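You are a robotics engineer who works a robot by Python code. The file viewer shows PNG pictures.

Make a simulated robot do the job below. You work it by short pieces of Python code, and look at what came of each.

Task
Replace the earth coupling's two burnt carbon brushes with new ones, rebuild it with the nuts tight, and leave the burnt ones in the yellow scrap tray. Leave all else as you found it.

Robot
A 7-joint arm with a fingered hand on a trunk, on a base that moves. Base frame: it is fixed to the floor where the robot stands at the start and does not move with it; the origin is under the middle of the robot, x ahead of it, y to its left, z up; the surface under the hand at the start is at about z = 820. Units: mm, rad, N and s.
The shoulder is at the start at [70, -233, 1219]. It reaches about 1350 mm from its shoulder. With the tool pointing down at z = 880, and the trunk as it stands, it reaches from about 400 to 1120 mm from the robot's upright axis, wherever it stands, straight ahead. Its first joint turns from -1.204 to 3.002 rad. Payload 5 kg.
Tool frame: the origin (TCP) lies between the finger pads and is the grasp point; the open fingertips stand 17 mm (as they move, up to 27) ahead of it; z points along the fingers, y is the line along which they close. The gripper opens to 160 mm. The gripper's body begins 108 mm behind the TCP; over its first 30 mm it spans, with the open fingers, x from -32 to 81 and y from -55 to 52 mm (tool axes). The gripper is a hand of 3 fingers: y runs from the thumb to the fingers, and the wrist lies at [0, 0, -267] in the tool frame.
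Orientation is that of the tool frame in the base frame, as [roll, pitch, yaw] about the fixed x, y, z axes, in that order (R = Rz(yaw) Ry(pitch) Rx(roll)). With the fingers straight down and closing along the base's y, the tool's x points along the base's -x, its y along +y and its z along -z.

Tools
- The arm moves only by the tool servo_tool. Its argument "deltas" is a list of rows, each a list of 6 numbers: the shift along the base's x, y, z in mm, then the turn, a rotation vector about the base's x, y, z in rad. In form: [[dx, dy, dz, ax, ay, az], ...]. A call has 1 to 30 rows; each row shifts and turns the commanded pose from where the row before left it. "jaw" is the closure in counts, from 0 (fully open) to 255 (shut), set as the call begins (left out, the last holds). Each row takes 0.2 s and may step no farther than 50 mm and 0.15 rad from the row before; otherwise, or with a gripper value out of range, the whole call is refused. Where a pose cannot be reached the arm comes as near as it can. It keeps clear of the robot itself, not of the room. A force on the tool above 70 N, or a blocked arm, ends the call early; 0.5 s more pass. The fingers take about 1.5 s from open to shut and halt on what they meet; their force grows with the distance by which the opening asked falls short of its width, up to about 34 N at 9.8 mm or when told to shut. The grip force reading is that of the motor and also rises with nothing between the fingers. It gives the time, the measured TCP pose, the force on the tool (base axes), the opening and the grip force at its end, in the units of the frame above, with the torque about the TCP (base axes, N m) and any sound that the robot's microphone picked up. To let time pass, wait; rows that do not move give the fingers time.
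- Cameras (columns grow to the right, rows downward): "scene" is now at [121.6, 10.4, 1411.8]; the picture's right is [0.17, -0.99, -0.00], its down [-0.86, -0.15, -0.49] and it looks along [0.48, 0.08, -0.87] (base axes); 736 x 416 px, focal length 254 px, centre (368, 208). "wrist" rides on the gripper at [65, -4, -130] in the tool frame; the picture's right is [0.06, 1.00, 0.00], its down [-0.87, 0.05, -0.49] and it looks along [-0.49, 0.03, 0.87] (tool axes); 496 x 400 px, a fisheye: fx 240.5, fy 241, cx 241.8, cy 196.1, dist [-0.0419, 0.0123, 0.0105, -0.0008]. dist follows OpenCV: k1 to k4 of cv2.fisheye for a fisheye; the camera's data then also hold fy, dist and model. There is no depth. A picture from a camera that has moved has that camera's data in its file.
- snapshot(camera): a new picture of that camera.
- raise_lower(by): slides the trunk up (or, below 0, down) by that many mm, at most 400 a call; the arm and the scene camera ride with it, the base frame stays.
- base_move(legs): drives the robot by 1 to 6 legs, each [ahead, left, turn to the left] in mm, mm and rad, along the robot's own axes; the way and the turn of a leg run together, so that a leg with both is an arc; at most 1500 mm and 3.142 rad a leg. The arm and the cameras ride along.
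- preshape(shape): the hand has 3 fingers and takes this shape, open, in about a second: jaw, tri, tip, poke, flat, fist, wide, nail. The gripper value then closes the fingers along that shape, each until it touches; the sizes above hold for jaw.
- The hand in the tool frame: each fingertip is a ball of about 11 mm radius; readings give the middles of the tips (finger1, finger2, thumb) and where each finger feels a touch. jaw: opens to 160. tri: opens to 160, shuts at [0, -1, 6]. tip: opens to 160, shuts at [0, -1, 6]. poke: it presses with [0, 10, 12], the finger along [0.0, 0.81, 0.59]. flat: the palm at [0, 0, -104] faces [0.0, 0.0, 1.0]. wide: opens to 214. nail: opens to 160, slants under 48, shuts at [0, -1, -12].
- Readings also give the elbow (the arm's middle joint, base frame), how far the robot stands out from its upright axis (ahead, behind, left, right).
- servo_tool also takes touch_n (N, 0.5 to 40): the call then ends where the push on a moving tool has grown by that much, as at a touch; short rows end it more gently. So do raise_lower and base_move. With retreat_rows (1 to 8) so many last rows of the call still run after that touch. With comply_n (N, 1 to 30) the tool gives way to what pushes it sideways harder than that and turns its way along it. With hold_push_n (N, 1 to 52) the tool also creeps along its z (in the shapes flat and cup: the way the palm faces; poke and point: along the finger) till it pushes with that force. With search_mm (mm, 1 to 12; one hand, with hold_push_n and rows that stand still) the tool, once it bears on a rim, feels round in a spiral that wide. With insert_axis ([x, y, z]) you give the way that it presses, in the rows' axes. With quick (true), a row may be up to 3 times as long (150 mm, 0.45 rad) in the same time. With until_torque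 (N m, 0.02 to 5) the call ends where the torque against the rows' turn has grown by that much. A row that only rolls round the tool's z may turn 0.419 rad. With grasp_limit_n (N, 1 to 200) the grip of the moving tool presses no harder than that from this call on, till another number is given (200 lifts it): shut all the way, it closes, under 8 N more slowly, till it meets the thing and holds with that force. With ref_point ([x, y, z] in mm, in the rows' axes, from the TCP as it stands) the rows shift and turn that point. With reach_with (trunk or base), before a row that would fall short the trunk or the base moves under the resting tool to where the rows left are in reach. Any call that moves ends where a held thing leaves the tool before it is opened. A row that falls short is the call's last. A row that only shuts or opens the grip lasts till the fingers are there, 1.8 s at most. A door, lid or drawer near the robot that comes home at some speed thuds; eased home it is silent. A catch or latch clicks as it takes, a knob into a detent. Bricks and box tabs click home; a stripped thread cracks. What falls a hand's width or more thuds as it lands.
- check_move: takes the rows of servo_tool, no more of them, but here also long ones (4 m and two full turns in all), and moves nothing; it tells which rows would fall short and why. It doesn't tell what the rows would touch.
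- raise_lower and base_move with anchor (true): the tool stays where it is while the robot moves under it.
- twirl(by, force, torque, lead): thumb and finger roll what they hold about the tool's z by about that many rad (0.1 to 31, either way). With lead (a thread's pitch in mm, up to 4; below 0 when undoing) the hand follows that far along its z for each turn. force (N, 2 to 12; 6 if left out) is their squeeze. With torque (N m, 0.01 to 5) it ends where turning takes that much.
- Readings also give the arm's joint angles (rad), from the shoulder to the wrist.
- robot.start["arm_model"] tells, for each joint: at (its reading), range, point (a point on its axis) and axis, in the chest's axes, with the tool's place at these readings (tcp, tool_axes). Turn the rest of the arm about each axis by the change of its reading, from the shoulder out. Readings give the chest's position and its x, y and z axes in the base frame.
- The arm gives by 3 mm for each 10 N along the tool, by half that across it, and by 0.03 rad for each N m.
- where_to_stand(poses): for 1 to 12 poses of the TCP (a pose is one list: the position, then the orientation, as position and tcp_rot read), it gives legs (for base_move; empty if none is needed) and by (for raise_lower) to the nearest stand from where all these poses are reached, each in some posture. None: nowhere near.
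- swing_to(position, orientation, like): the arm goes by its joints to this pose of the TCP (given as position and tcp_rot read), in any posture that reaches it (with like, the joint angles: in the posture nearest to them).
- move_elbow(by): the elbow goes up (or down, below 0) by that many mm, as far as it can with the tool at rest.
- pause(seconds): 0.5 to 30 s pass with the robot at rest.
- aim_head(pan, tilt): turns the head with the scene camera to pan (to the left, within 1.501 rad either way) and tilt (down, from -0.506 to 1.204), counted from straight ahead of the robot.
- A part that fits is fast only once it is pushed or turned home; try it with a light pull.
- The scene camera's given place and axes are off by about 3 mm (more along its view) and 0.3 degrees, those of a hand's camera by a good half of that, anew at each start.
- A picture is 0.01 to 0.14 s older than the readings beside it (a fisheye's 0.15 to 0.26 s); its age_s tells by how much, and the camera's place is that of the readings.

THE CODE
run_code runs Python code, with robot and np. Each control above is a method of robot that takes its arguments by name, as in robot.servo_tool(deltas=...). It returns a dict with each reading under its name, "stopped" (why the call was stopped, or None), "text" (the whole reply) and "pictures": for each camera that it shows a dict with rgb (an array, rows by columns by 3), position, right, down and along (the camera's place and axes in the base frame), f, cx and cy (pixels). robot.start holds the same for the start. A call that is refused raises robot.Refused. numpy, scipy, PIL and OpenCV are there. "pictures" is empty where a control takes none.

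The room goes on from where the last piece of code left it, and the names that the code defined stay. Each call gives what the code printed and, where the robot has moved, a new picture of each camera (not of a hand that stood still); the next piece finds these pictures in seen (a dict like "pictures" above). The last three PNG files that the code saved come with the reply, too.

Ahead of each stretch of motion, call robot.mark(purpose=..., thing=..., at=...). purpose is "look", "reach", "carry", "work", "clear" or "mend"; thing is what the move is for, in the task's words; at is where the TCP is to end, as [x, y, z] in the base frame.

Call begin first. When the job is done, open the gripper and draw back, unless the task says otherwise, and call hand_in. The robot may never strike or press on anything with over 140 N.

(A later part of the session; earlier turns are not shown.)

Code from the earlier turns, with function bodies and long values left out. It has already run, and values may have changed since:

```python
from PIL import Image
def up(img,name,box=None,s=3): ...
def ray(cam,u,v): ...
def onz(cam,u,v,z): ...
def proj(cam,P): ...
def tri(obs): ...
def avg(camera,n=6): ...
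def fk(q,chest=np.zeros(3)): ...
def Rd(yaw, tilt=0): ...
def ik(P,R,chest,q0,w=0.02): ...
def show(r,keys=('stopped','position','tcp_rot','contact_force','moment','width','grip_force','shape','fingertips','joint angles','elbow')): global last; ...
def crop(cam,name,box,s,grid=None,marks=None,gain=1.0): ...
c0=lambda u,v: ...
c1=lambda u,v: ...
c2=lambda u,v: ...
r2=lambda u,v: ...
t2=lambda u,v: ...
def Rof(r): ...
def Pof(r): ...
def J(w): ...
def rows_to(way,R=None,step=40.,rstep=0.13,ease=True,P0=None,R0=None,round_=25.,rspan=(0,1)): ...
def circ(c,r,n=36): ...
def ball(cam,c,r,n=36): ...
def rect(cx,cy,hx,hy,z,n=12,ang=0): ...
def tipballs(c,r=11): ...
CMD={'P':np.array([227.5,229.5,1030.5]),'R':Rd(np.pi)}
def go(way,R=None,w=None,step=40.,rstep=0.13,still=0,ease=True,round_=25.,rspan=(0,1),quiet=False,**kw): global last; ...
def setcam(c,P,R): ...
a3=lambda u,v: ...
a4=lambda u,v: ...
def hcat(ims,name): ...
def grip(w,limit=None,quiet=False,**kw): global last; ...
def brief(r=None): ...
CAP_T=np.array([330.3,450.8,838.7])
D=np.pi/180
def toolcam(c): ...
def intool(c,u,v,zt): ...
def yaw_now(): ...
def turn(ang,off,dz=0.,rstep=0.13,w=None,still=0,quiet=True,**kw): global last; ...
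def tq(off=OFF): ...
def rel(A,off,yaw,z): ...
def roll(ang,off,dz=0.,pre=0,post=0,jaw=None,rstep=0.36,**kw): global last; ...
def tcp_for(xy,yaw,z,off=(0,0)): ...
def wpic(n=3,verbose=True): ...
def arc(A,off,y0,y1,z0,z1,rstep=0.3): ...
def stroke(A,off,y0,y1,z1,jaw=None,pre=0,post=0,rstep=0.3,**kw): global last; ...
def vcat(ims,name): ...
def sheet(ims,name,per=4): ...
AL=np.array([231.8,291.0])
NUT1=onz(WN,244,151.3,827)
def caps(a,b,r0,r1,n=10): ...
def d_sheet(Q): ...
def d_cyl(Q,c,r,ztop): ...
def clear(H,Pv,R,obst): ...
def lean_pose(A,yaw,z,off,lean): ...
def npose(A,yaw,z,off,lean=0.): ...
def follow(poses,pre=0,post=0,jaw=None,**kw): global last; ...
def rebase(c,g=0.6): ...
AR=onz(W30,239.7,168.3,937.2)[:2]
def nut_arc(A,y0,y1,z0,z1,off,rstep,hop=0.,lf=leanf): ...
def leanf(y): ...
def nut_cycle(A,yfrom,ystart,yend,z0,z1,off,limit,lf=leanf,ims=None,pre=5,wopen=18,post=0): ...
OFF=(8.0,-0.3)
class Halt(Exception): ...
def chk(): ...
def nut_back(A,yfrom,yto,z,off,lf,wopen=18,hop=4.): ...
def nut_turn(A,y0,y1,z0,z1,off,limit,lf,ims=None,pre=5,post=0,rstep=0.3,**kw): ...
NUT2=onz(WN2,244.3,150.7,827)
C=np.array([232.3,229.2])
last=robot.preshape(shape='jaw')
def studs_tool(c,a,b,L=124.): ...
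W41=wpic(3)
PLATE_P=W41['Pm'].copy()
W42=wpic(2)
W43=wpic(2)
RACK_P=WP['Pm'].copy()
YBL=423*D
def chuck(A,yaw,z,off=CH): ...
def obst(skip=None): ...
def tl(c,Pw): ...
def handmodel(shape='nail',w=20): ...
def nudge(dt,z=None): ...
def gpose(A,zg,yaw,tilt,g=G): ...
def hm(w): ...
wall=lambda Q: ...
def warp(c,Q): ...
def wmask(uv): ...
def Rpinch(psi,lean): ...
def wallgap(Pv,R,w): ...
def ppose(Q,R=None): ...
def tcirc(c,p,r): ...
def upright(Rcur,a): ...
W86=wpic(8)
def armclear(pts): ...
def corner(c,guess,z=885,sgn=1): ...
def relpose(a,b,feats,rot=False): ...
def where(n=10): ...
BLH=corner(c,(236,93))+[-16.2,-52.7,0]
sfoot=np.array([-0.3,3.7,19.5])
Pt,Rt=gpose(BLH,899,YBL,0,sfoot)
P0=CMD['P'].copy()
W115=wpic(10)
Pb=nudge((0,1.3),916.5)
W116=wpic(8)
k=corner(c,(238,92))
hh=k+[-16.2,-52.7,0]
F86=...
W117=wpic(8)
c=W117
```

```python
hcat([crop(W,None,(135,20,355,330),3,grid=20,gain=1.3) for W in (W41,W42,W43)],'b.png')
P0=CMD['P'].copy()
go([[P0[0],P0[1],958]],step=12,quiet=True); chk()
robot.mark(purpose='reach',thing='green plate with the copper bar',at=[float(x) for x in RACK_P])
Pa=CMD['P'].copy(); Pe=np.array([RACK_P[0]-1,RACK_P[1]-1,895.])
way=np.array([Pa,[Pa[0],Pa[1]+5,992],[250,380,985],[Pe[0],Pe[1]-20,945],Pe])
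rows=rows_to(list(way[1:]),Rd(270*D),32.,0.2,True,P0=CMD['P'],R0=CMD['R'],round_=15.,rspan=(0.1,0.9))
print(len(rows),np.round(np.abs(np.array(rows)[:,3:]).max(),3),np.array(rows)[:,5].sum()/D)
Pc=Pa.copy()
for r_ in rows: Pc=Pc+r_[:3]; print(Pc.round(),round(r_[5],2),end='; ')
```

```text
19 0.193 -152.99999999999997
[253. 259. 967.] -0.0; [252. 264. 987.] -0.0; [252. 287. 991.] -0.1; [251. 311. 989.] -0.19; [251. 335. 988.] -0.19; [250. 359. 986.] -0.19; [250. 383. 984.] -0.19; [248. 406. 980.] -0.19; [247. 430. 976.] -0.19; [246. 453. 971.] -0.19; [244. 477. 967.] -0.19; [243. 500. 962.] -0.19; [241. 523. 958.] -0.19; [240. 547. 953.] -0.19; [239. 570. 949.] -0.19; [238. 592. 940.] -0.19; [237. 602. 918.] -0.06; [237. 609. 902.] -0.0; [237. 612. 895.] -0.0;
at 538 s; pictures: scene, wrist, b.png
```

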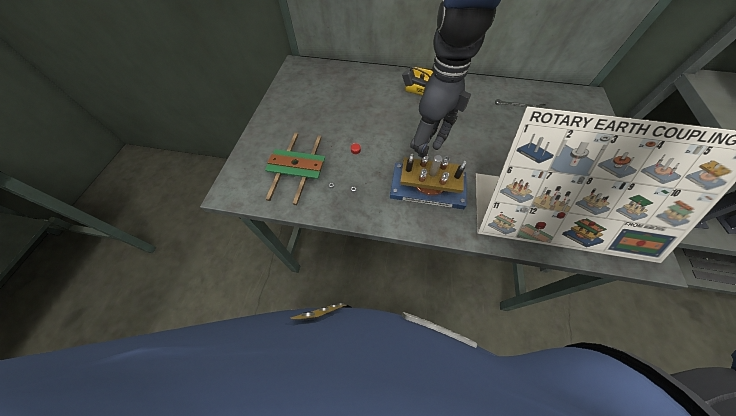

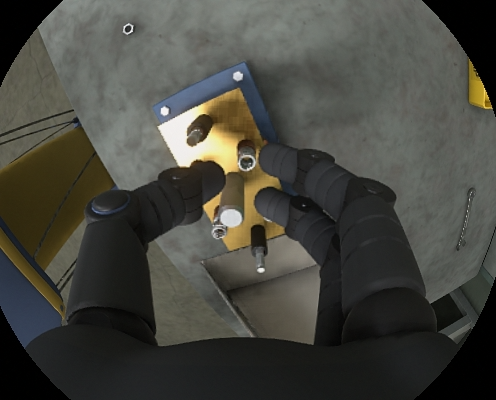

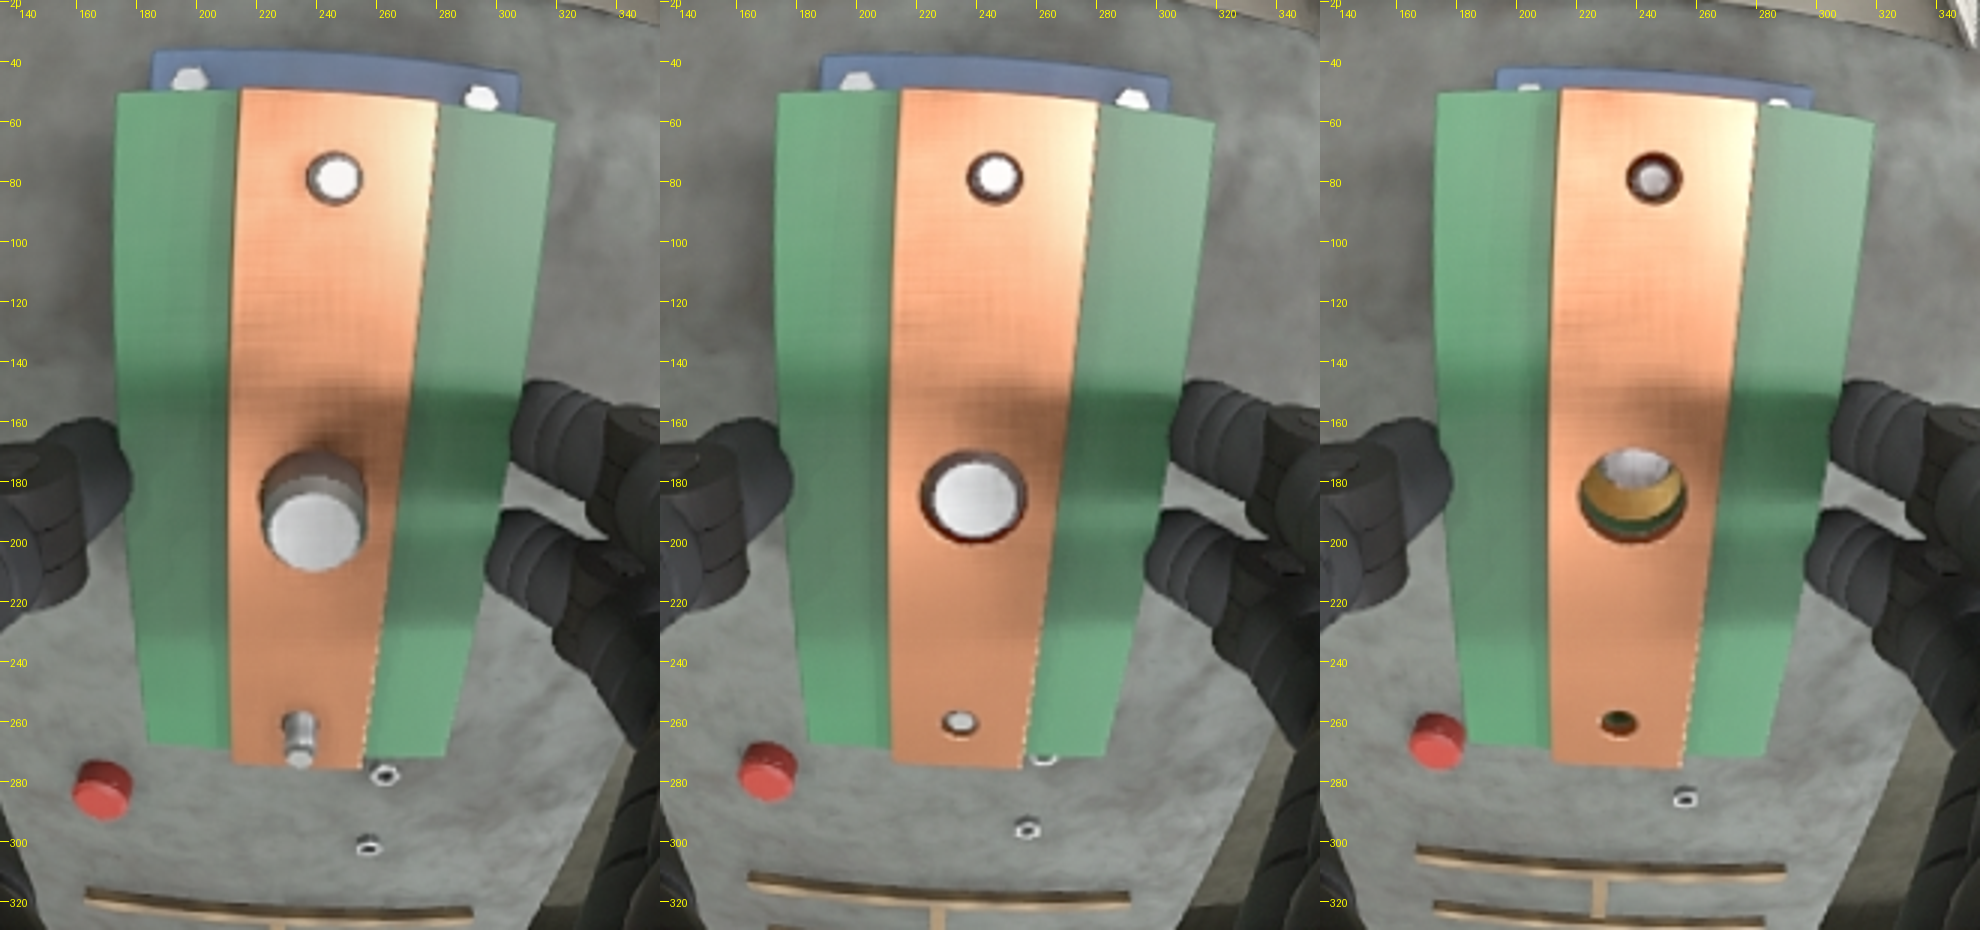

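```python
go(list(way[1:]),R=Rd(270*D),w=100,step=32,rstep=0.2,round_=15,rspan=(0.1,0.9),quiet=True,quick=True); brief(); chk()
W118=wpic(8); c=W118
crop(c,'a.png',(120,20,380,330),5,grid=10,gain=1.3)
S12=avg('scene',12); crop(S12,'b.png',(385,140,475,215),16,grid=5,gain=1.3)
```

```text
t 542.4 P [236.4, 610.2, 896.3] rot [3.14, 0.0, -1.569] F [-0.7, -0.5, 0.0] M [0.01, 0.0, 0.02] w 97.5 g 0.1 []
TCP meas [236.8 610.3 896.3] cmd [237.4 611.5 895. ]
at 542 s; pictures: scene, wrist, a.png, b.png
```

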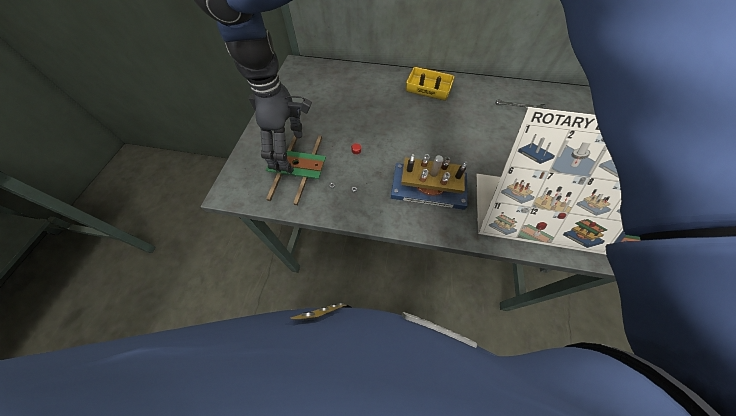

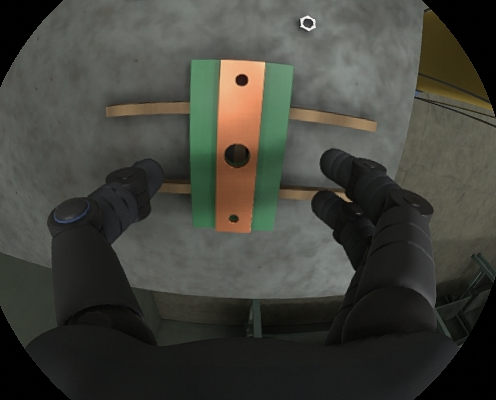

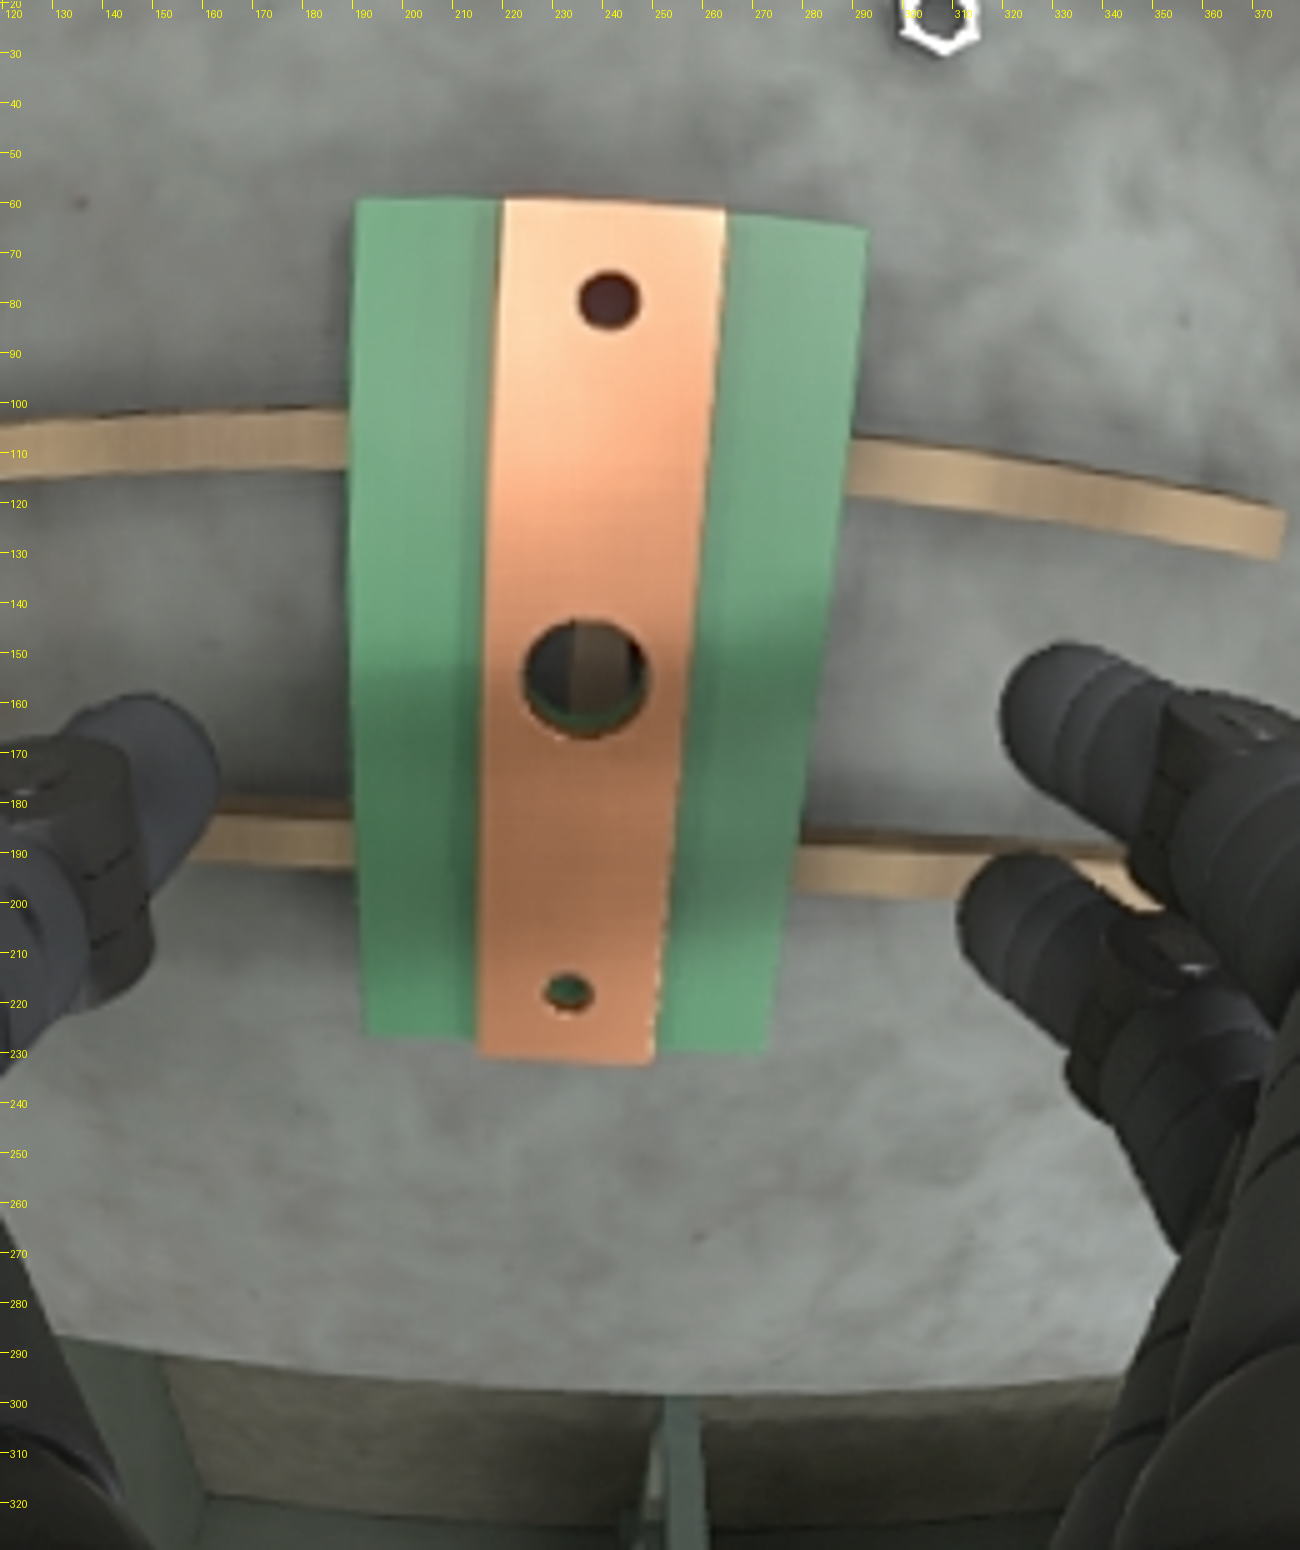

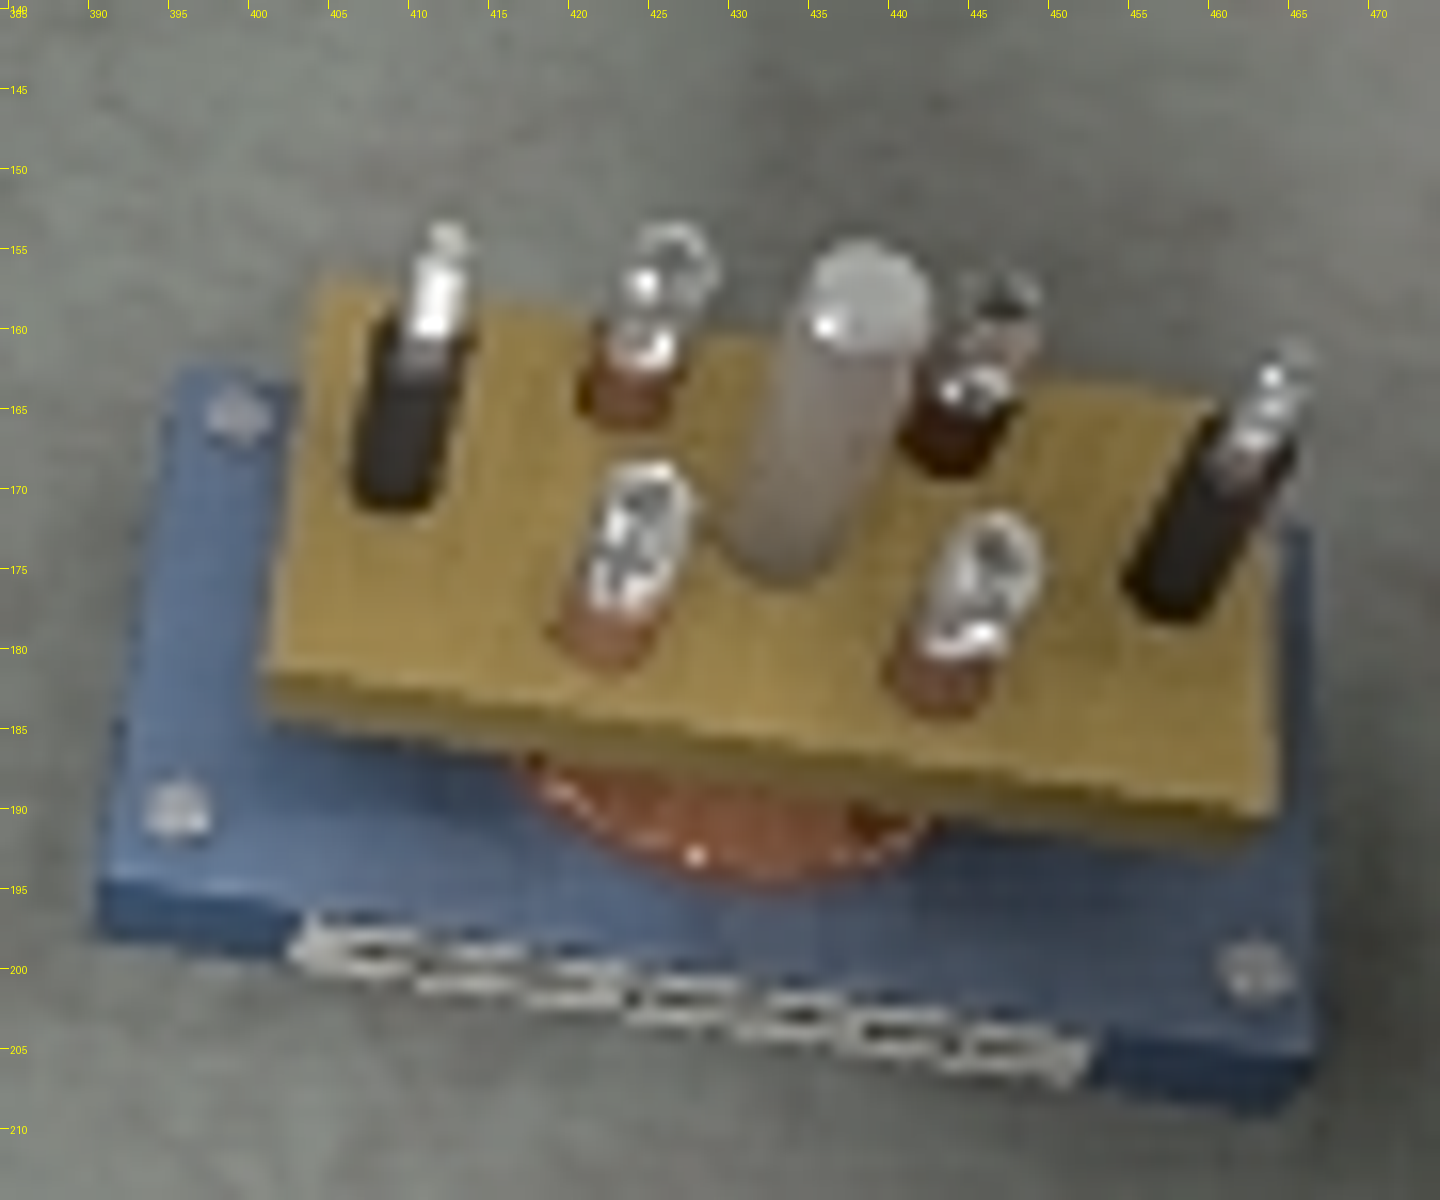

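```python
hp=[(241.6,79.6),(236.7,155.3),(233.2,218.2)]; hp41=[(246,79),(238.5,185),(234.3,260.3)]
T41=np.array([intool(W43,u,v,-1.8) for u,v in hp41]); print(T41,np.linalg.norm(T41[0]-T41[2]))
for z in (836,838,840,842):
    Q=np.array([onz(c,u,v,z) for u,v in hp]); print(z,Q.round(1).tolist(),np.linalg.norm(Q[0]-Q[2]).round(1))
for z in (833,835):
    print([onz(c,u,v,z).round(1) for u,v in [(191,59.5),(293,65.5),(272.3,229.7),(193,226.5)]])
print(onz(c,307.5,22.5,827))
```

```text
[[ 62.327  -1.634  -1.8  ]
 [  0.469  -1.928  -1.8  ]
 [-61.844  -1.657  -1.8  ]] 124.17060444461127
836 [[239.5, 551.3, 836.0], [239.6, 614.7, 836.0], [239.5, 678.3, 836.0]] 127.0
838 [[239.5, 551.3, 838.0], [239.6, 614.0, 838.0], [239.5, 676.9, 838.0]] 125.6
840 [[239.5, 551.2, 840.0], [239.6, 613.3, 840.0], [239.5, 675.5, 840.0]] 124.3
842 [[239.5, 551.2, 842.0], [239.6, 612.6, 842.0], [239.5, 674.1, 842.0]] 123.0
[array([280.2, 535.6, 833. ]), array([200.1, 535.5, 833. ]), array([199.2, 692.2, 833. ]), array([279.9, 693.6, 833. ])]
[array([279.8, 535.7, 835. ]), array([200.5, 535.6, 835. ]), array([199.7, 690.7, 835. ]), array([279.5, 692.1, 835. ])]
[189.736 494.721 827.   ]
at 542 s; pictures: none, as the robot has not moved
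```

```python
ctr=np.array([239.7,613.4,0]); Gp=np.array([0.47,-1.3,0])
cur=c['P']+c['R']@Gp; d=ctr-cur; print(d[:2])
P0=CMD['P'].copy(); Pe=np.array([P0[0]+0.7*d[0],P0[1]+0.7*d[1],845.])
go([[Pe[0],Pe[1],870],Pe],w=92,step=14,round_=8,quiet=True); chk()
go([[Pe[0],Pe[1],837.5]],step=1.5,ease=False,touch_n=1.5,quiet=True); brief(); print(last['fingertips'])
W119=wpic(8); c=W119
hcat([crop(W,None,(135,20,355,330),4,grid=20,gain=1.3) for W in (W43,W119)],'b.png')
```

```text
[2.779 2.257]
t 546.0 P [239.3, 615.2, 838.7] rot [3.14, 0.0, -1.569] F [-0.5, 0.6, 1.4] M [-0.03, 0.06, 0.0] w 92.9 g 0.0 ['touch: [[15.5, 58.8, 19.1], -, -]', "stopped in row 6: the force on the tool changed by as much as was asked; the commanded pose now lies on the row's line, as far along as the tool got"]
[[14.4, 57.1, 5.5], [-15.0, 56.1, 5.4], [0.1, -57.8, 4.8]]
TCP meas [239.5 614.1 838.4] cmd [239.3 615.2 838.7]
at 546 s; pictures: scene, wrist, b.png
```

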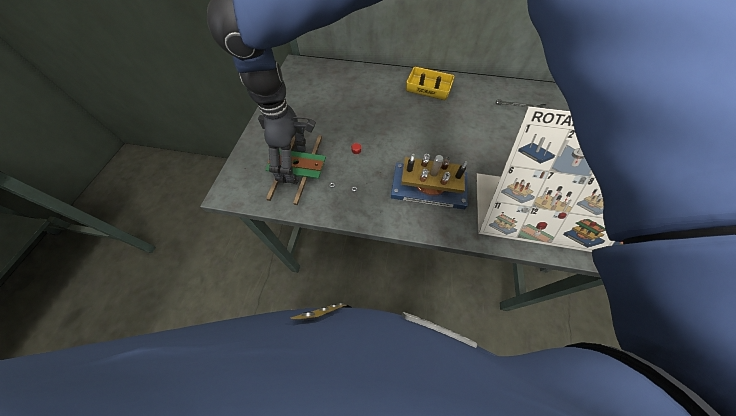

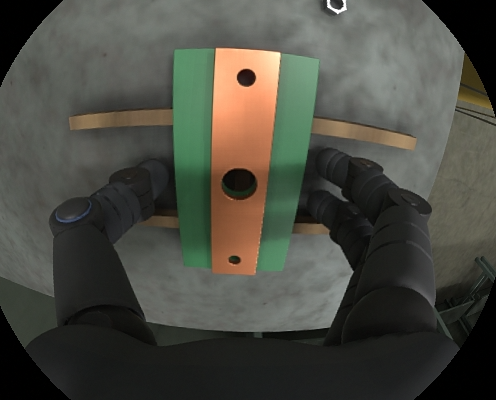

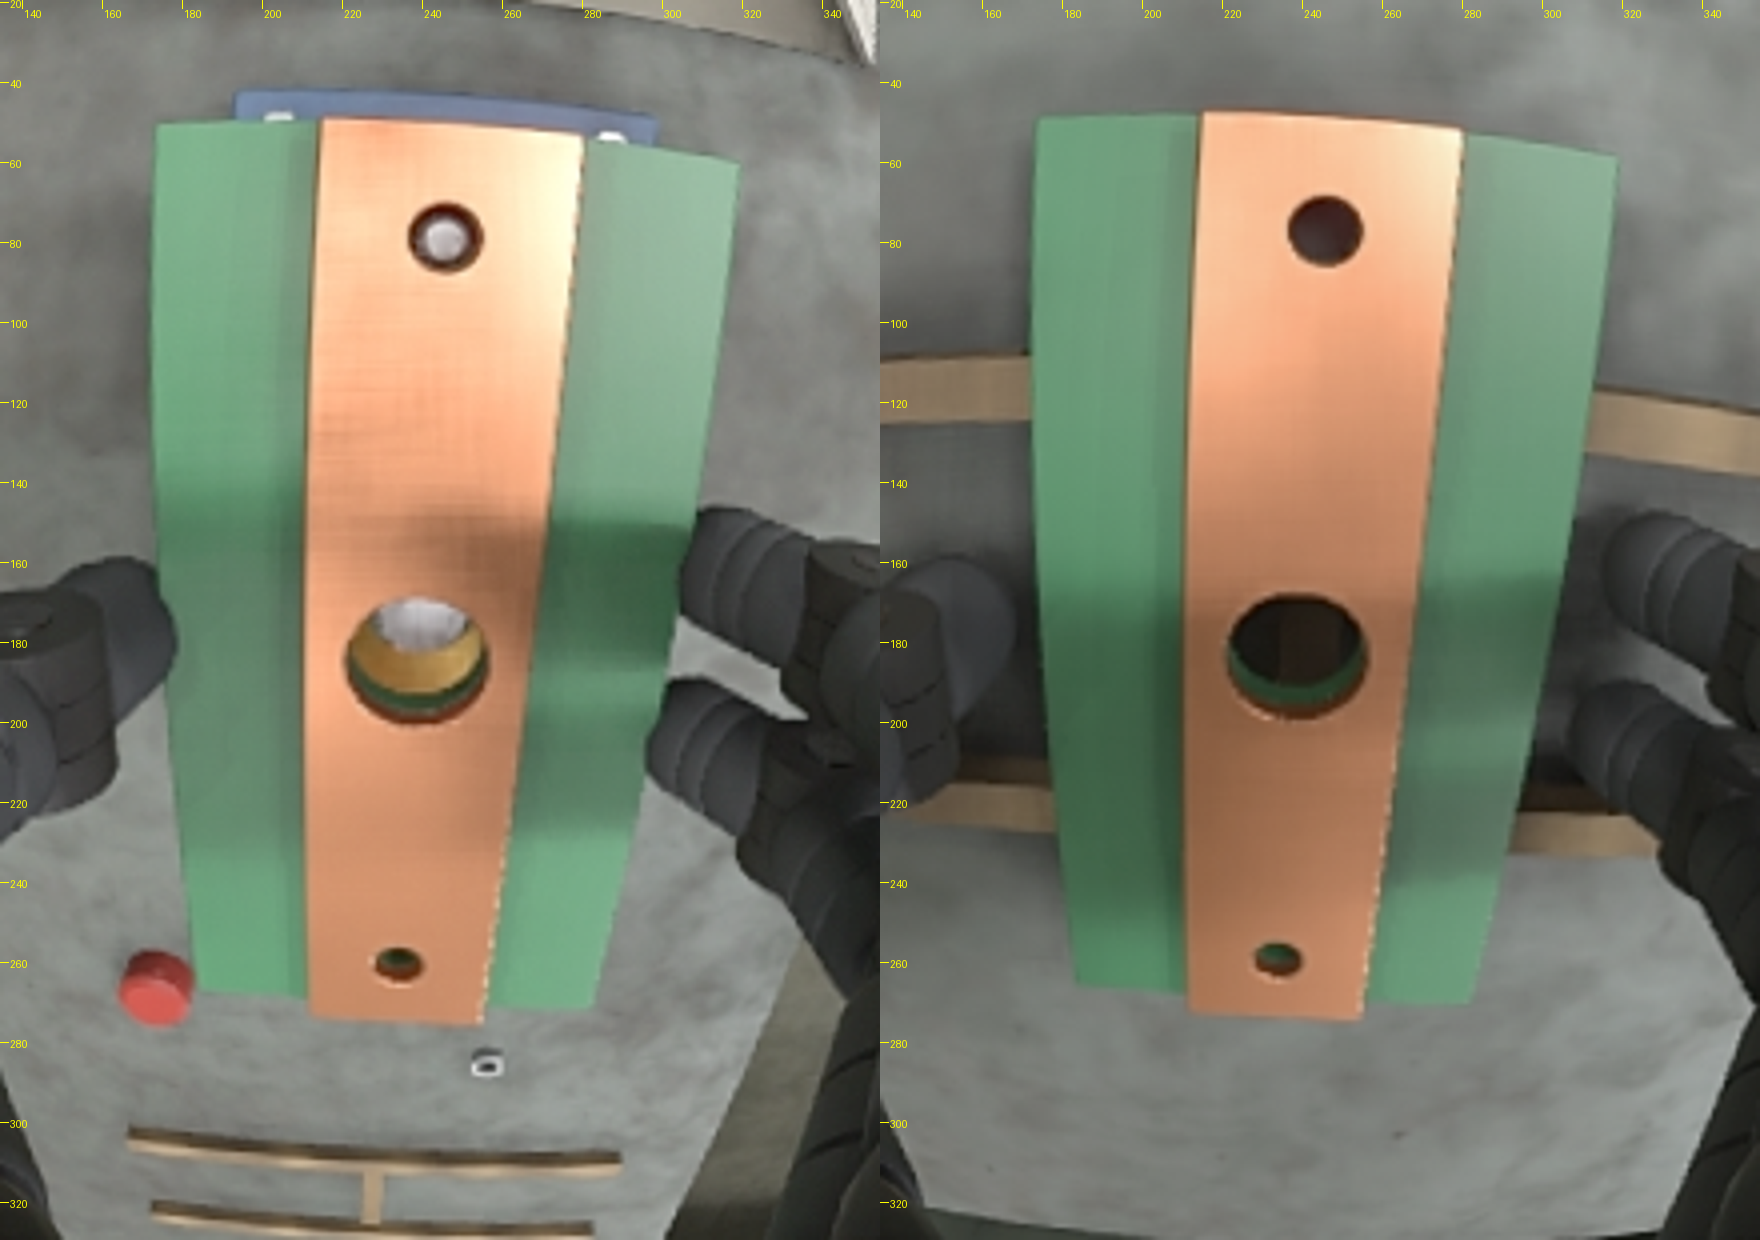

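```python
CMD['P']=np.array([Pe[0],Pe[1],838.0])
go([nudge((0.8,0),838.9)],step=2,ease=False,quiet=True)
grip(0,limit=22,quiet=True); brief()
go([],still=3,quiet=True); brief(); print(last['fingertips'])
W120=wpic(8); c=W120
hcat([crop(W,None,(135,20,355,330),4,grid=20,gain=1.3) for W in (W43,W120)],'b.png')
```

```text
t 548.8 P [240.3, 613.0, 839.3] rot [3.14, 0.0, -1.569] F [0.3, -0.6, 0.1] M [0.02, 0.07, -0.01] w 73.8 g 21.8 ['mean force: [0.04, 0.05, -0.13]', 'touch: [[14.8, 39.9, 6.0], [-15.2, 39.9, 5.9], [0.4, -40.0, 4.8]]']
t 549.5 P [240.3, 613.0, 839.3] rot [3.14, 0.0, -1.569] F [0.9, -0.1, 0.3] M [-0.01, 0.01, -0.01] w 73.7 g 22.1 ['mean force: [0.6, 0.12, -0.24]', 'touch: [[14.7, 39.7, 6.0], [-14.7, 40.0, 5.7], [0.2, -39.9, 4.2]]']
[[14.8, 48.0, 6.0], [-15.5, 47.0, 5.8], [-0.7, -49.1, 4.8]]
TCP meas [240.2 612.7 838.8] cmd [239.4 612.3 838.9]
at 550 s; pictures: scene, wrist, b.png
```

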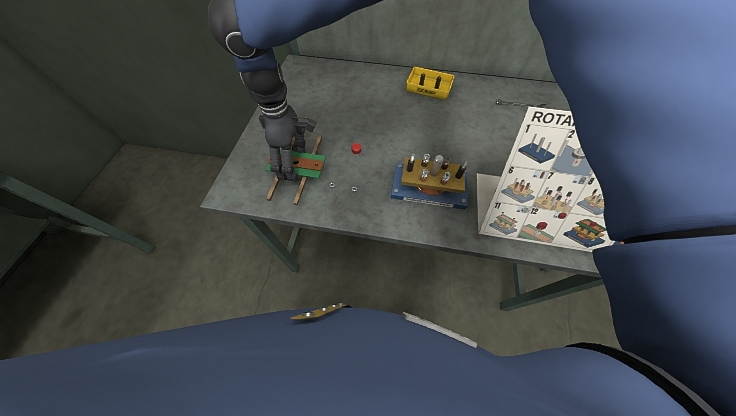

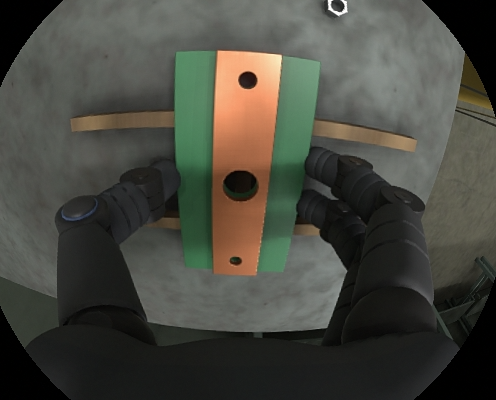

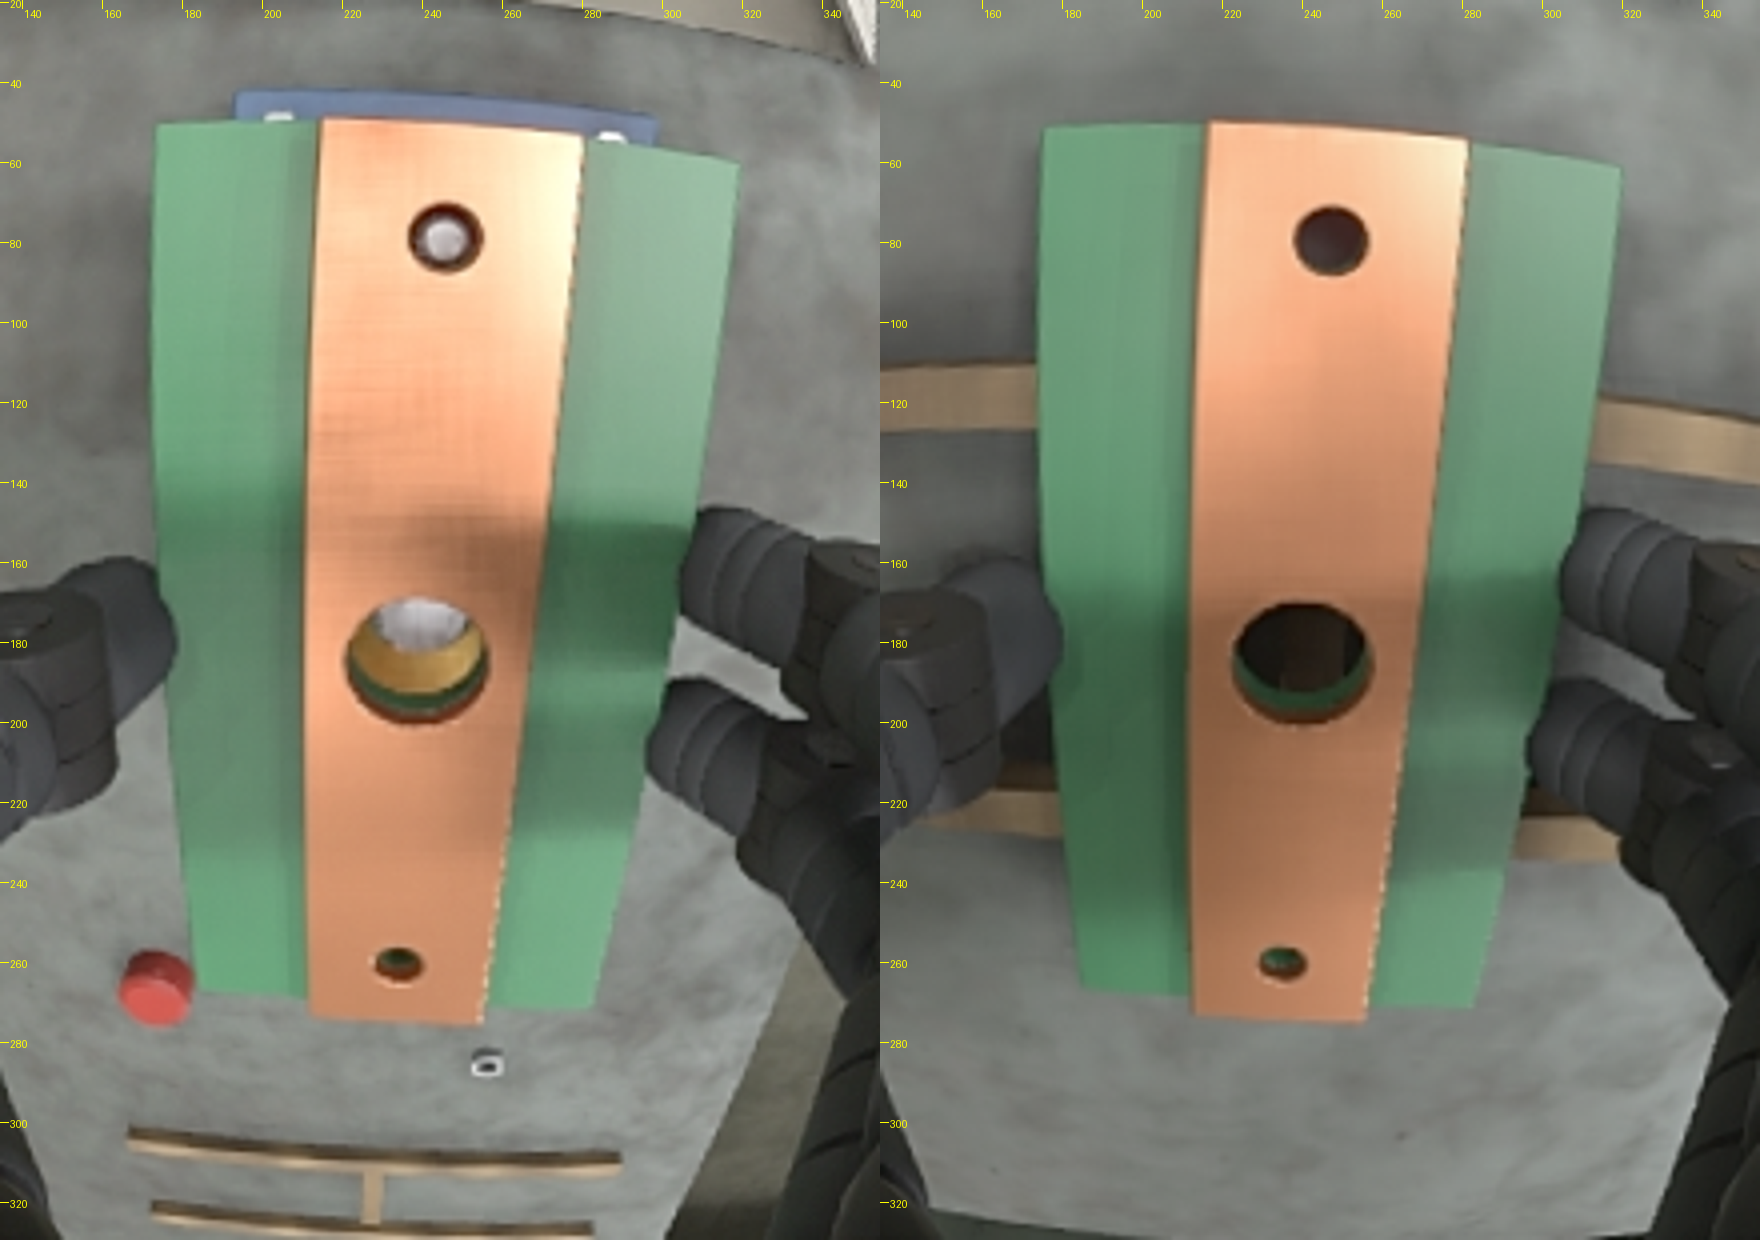

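```python
P0=CMD['P'].copy()
robot.mark(purpose='carry',thing='green plate with the copper bar',at=[232.8,228.5,929.])
go([P0+[0,0,12]],step=5,quiet=True); brief(); chk()
go([[P0[0],P0[1],900],[236,470,975],[232,229,975],[232,228.5,961]],step=24,round_=30,quiet=True); brief(); chk()
W121=wpic(10); c=W121
hcat([crop(W,None,(135,20,355,330),4,grid=20,gain=1.3) for W in (W43,W121)],'b.png')
hcat([crop(c,None,(230,62,266,98),18,grid=5),crop(c,None,(214,158,266,208),13,grid=5),crop(c,None,(222,246,248,272),20,grid=5)],'a.png')
```

```text
t 550.6 P [241.6, 611.6, 851.1] rot [-3.141, 0.0, -1.569] F [-0.2, 0.2, -2.7] M [0.0, -0.03, 0.02] w 73.7 g 22.2 ['touch: [[15.7, 40.6, 5.8], [-15.3, 39.9, 5.8], [0.2, -39.8, 5.8]]']
t 555.3 P [231.5, 227.8, 960.5] rot [3.14, 0.0, -1.569] F [-0.5, -0.4, -3.4] M [-0.04, 0.01, 0.02] w 73.7 g 22.2 ['touch: [[15.0, 40.7, 5.6], [-15.3, 40.0, 5.4], [0.2, -39.6, 5.0]]']
TCP meas [230.8 227.3 960.8] cmd [232.  228.5 961. ]
at 555 s; pictures: scene, wrist, b.png, a.png
```

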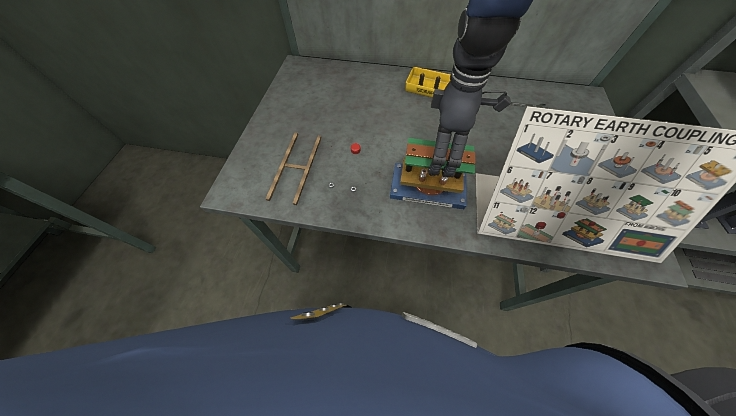

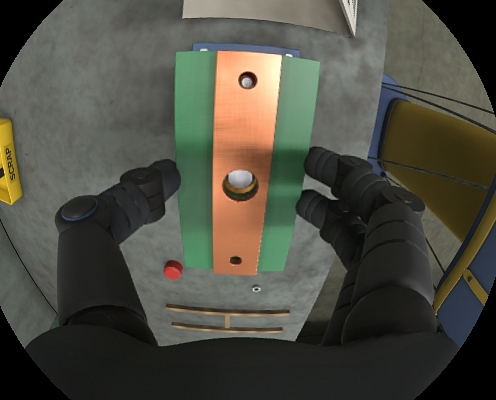

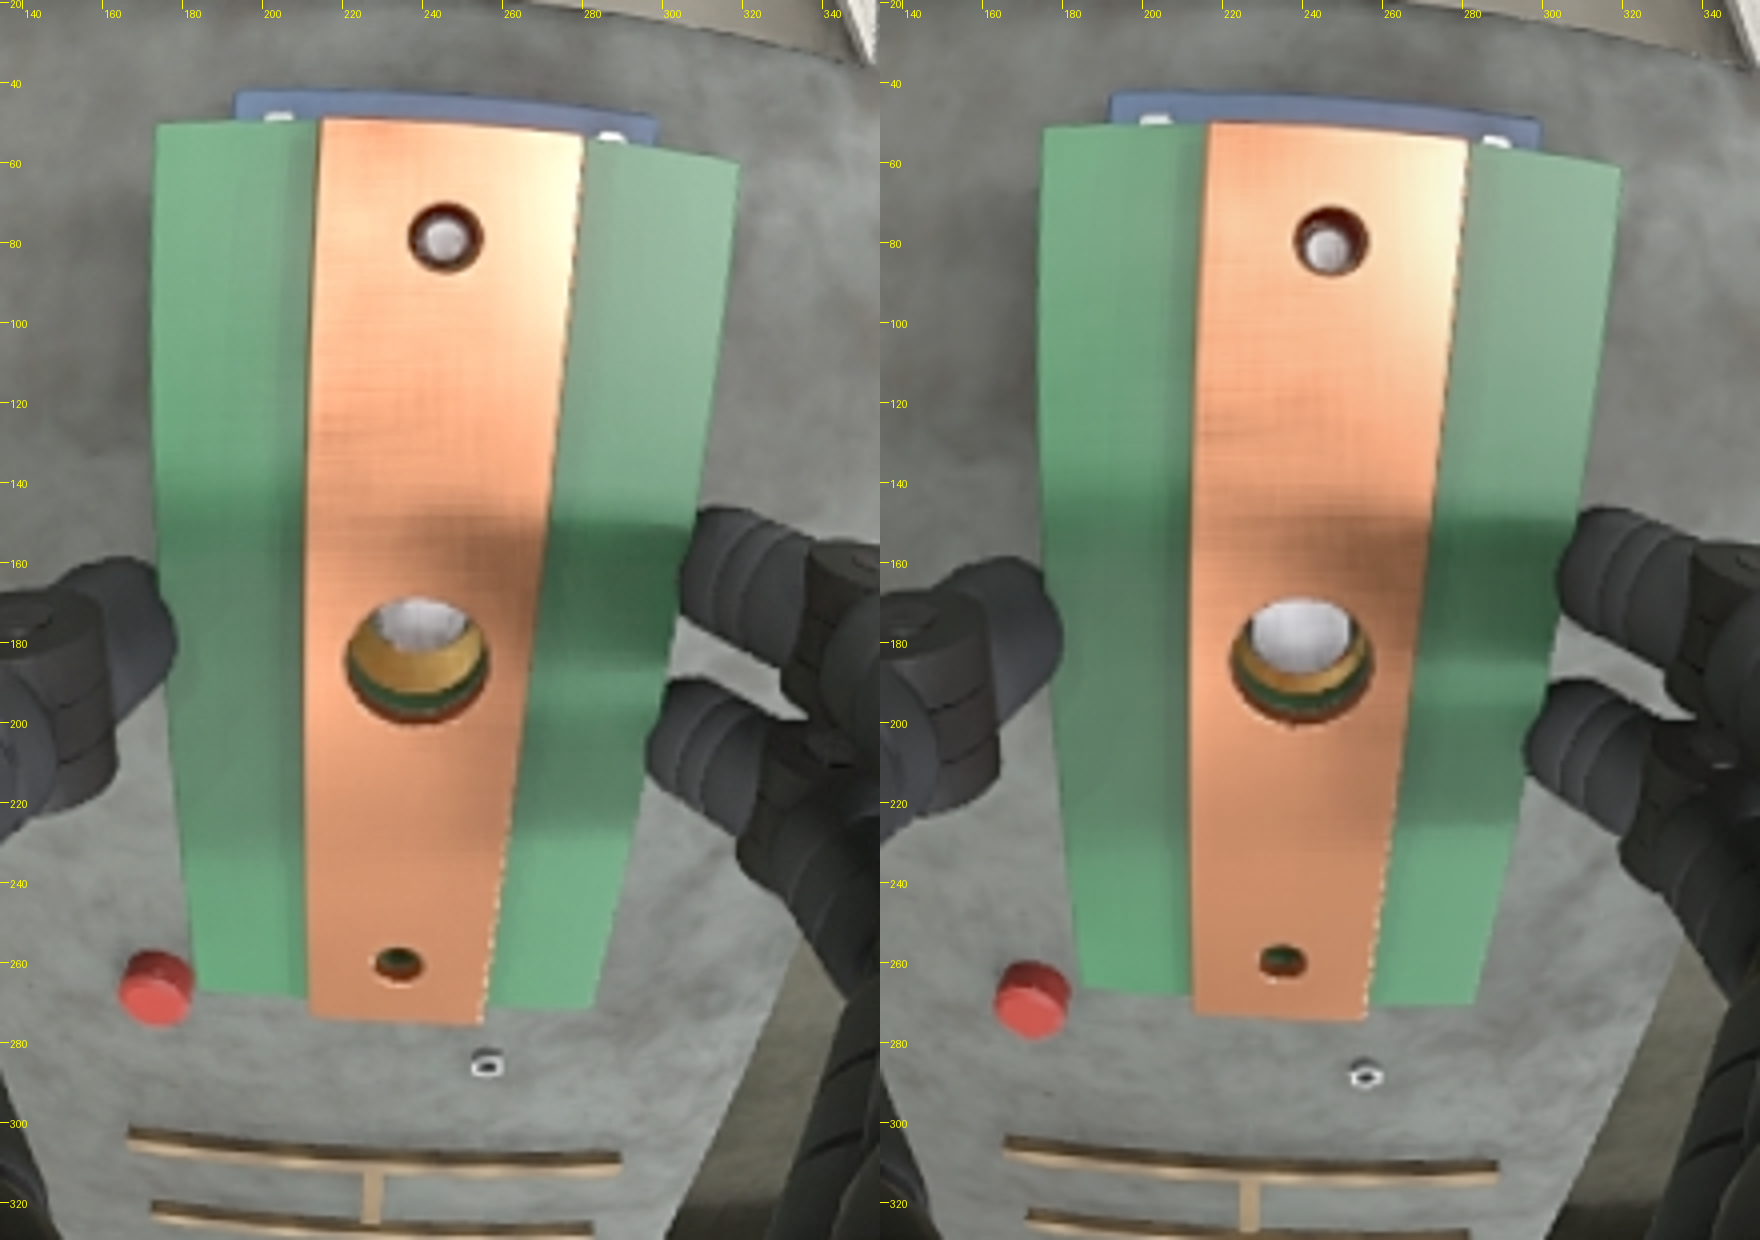

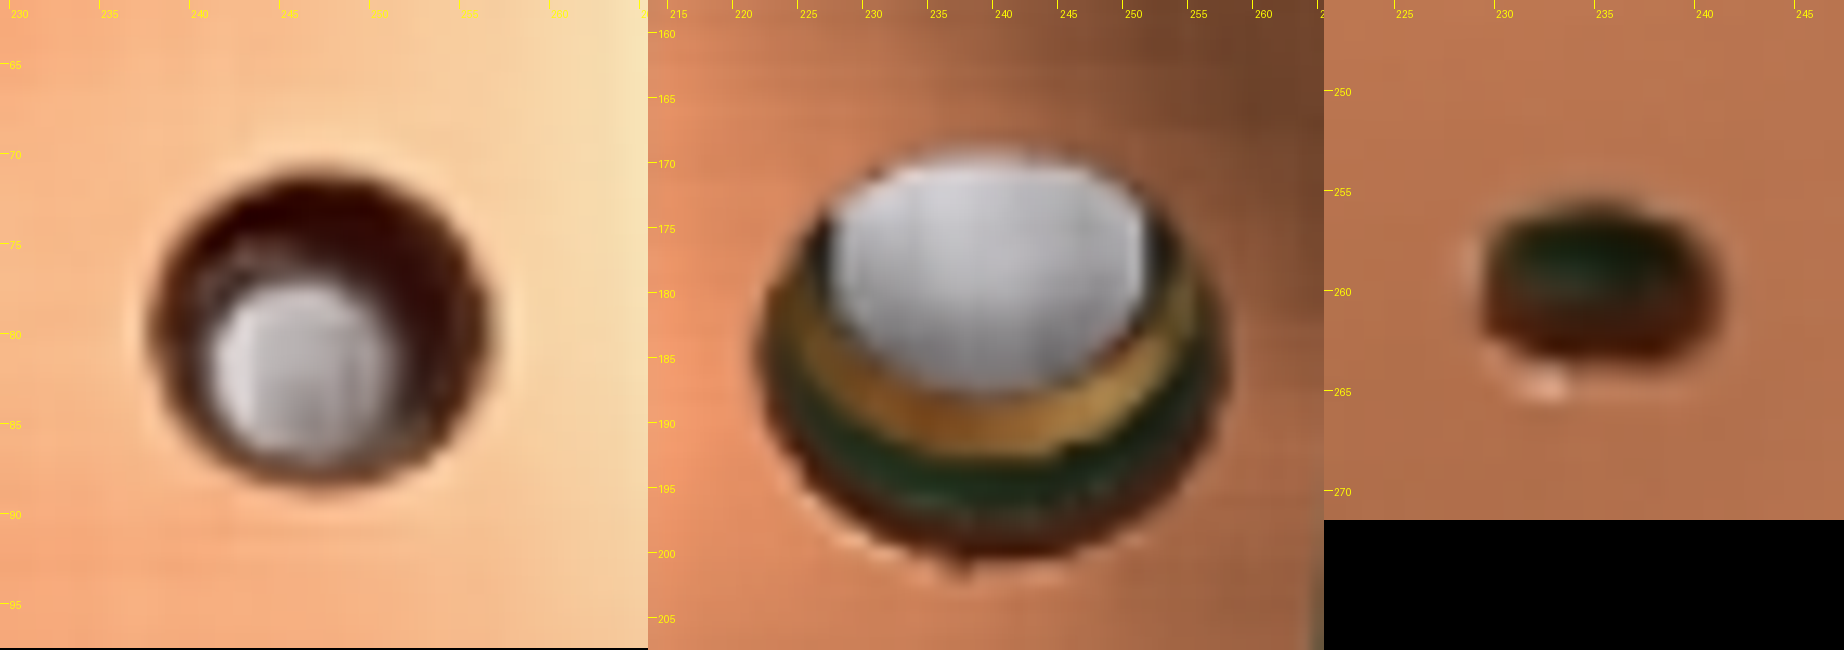

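```python
print(PLATE_P, AL, AR, C, NUT1, NUT2, CAP_T, OFF)
c=wpic(3)
crop(c,'a.png',(140,30,350,320),4,20)
hcat([crop(W43,None,(226,58,268,102),12,10,gain=1.2),crop(c,None,(226,58,268,102),12,10,gain=1.2)]).save('b.png') if False else None
im=Image.new('RGB',(1020,530)); im.paste(crop(W43,None,(226,58,268,102),12,10,gain=1.2),(0,0)); im.paste(crop(c,None,(226,58,268,102),12,10,gain=1.2),(510,0)); im.save('b.png')
```

```text
[232.295 228.974 929.177] [231.8 291. ] [232.397 167.708] [232.3 229.2] [187.116 431.838 827.   ] [188.867 494.58  827.   ] [330.3 450.8 838.7] (8.0, -0.3)
TCP meas [230.8 227.3 960.8] cmd [232.  228.5 961. ]
at 555 s; pictures: a.png, b.png
```

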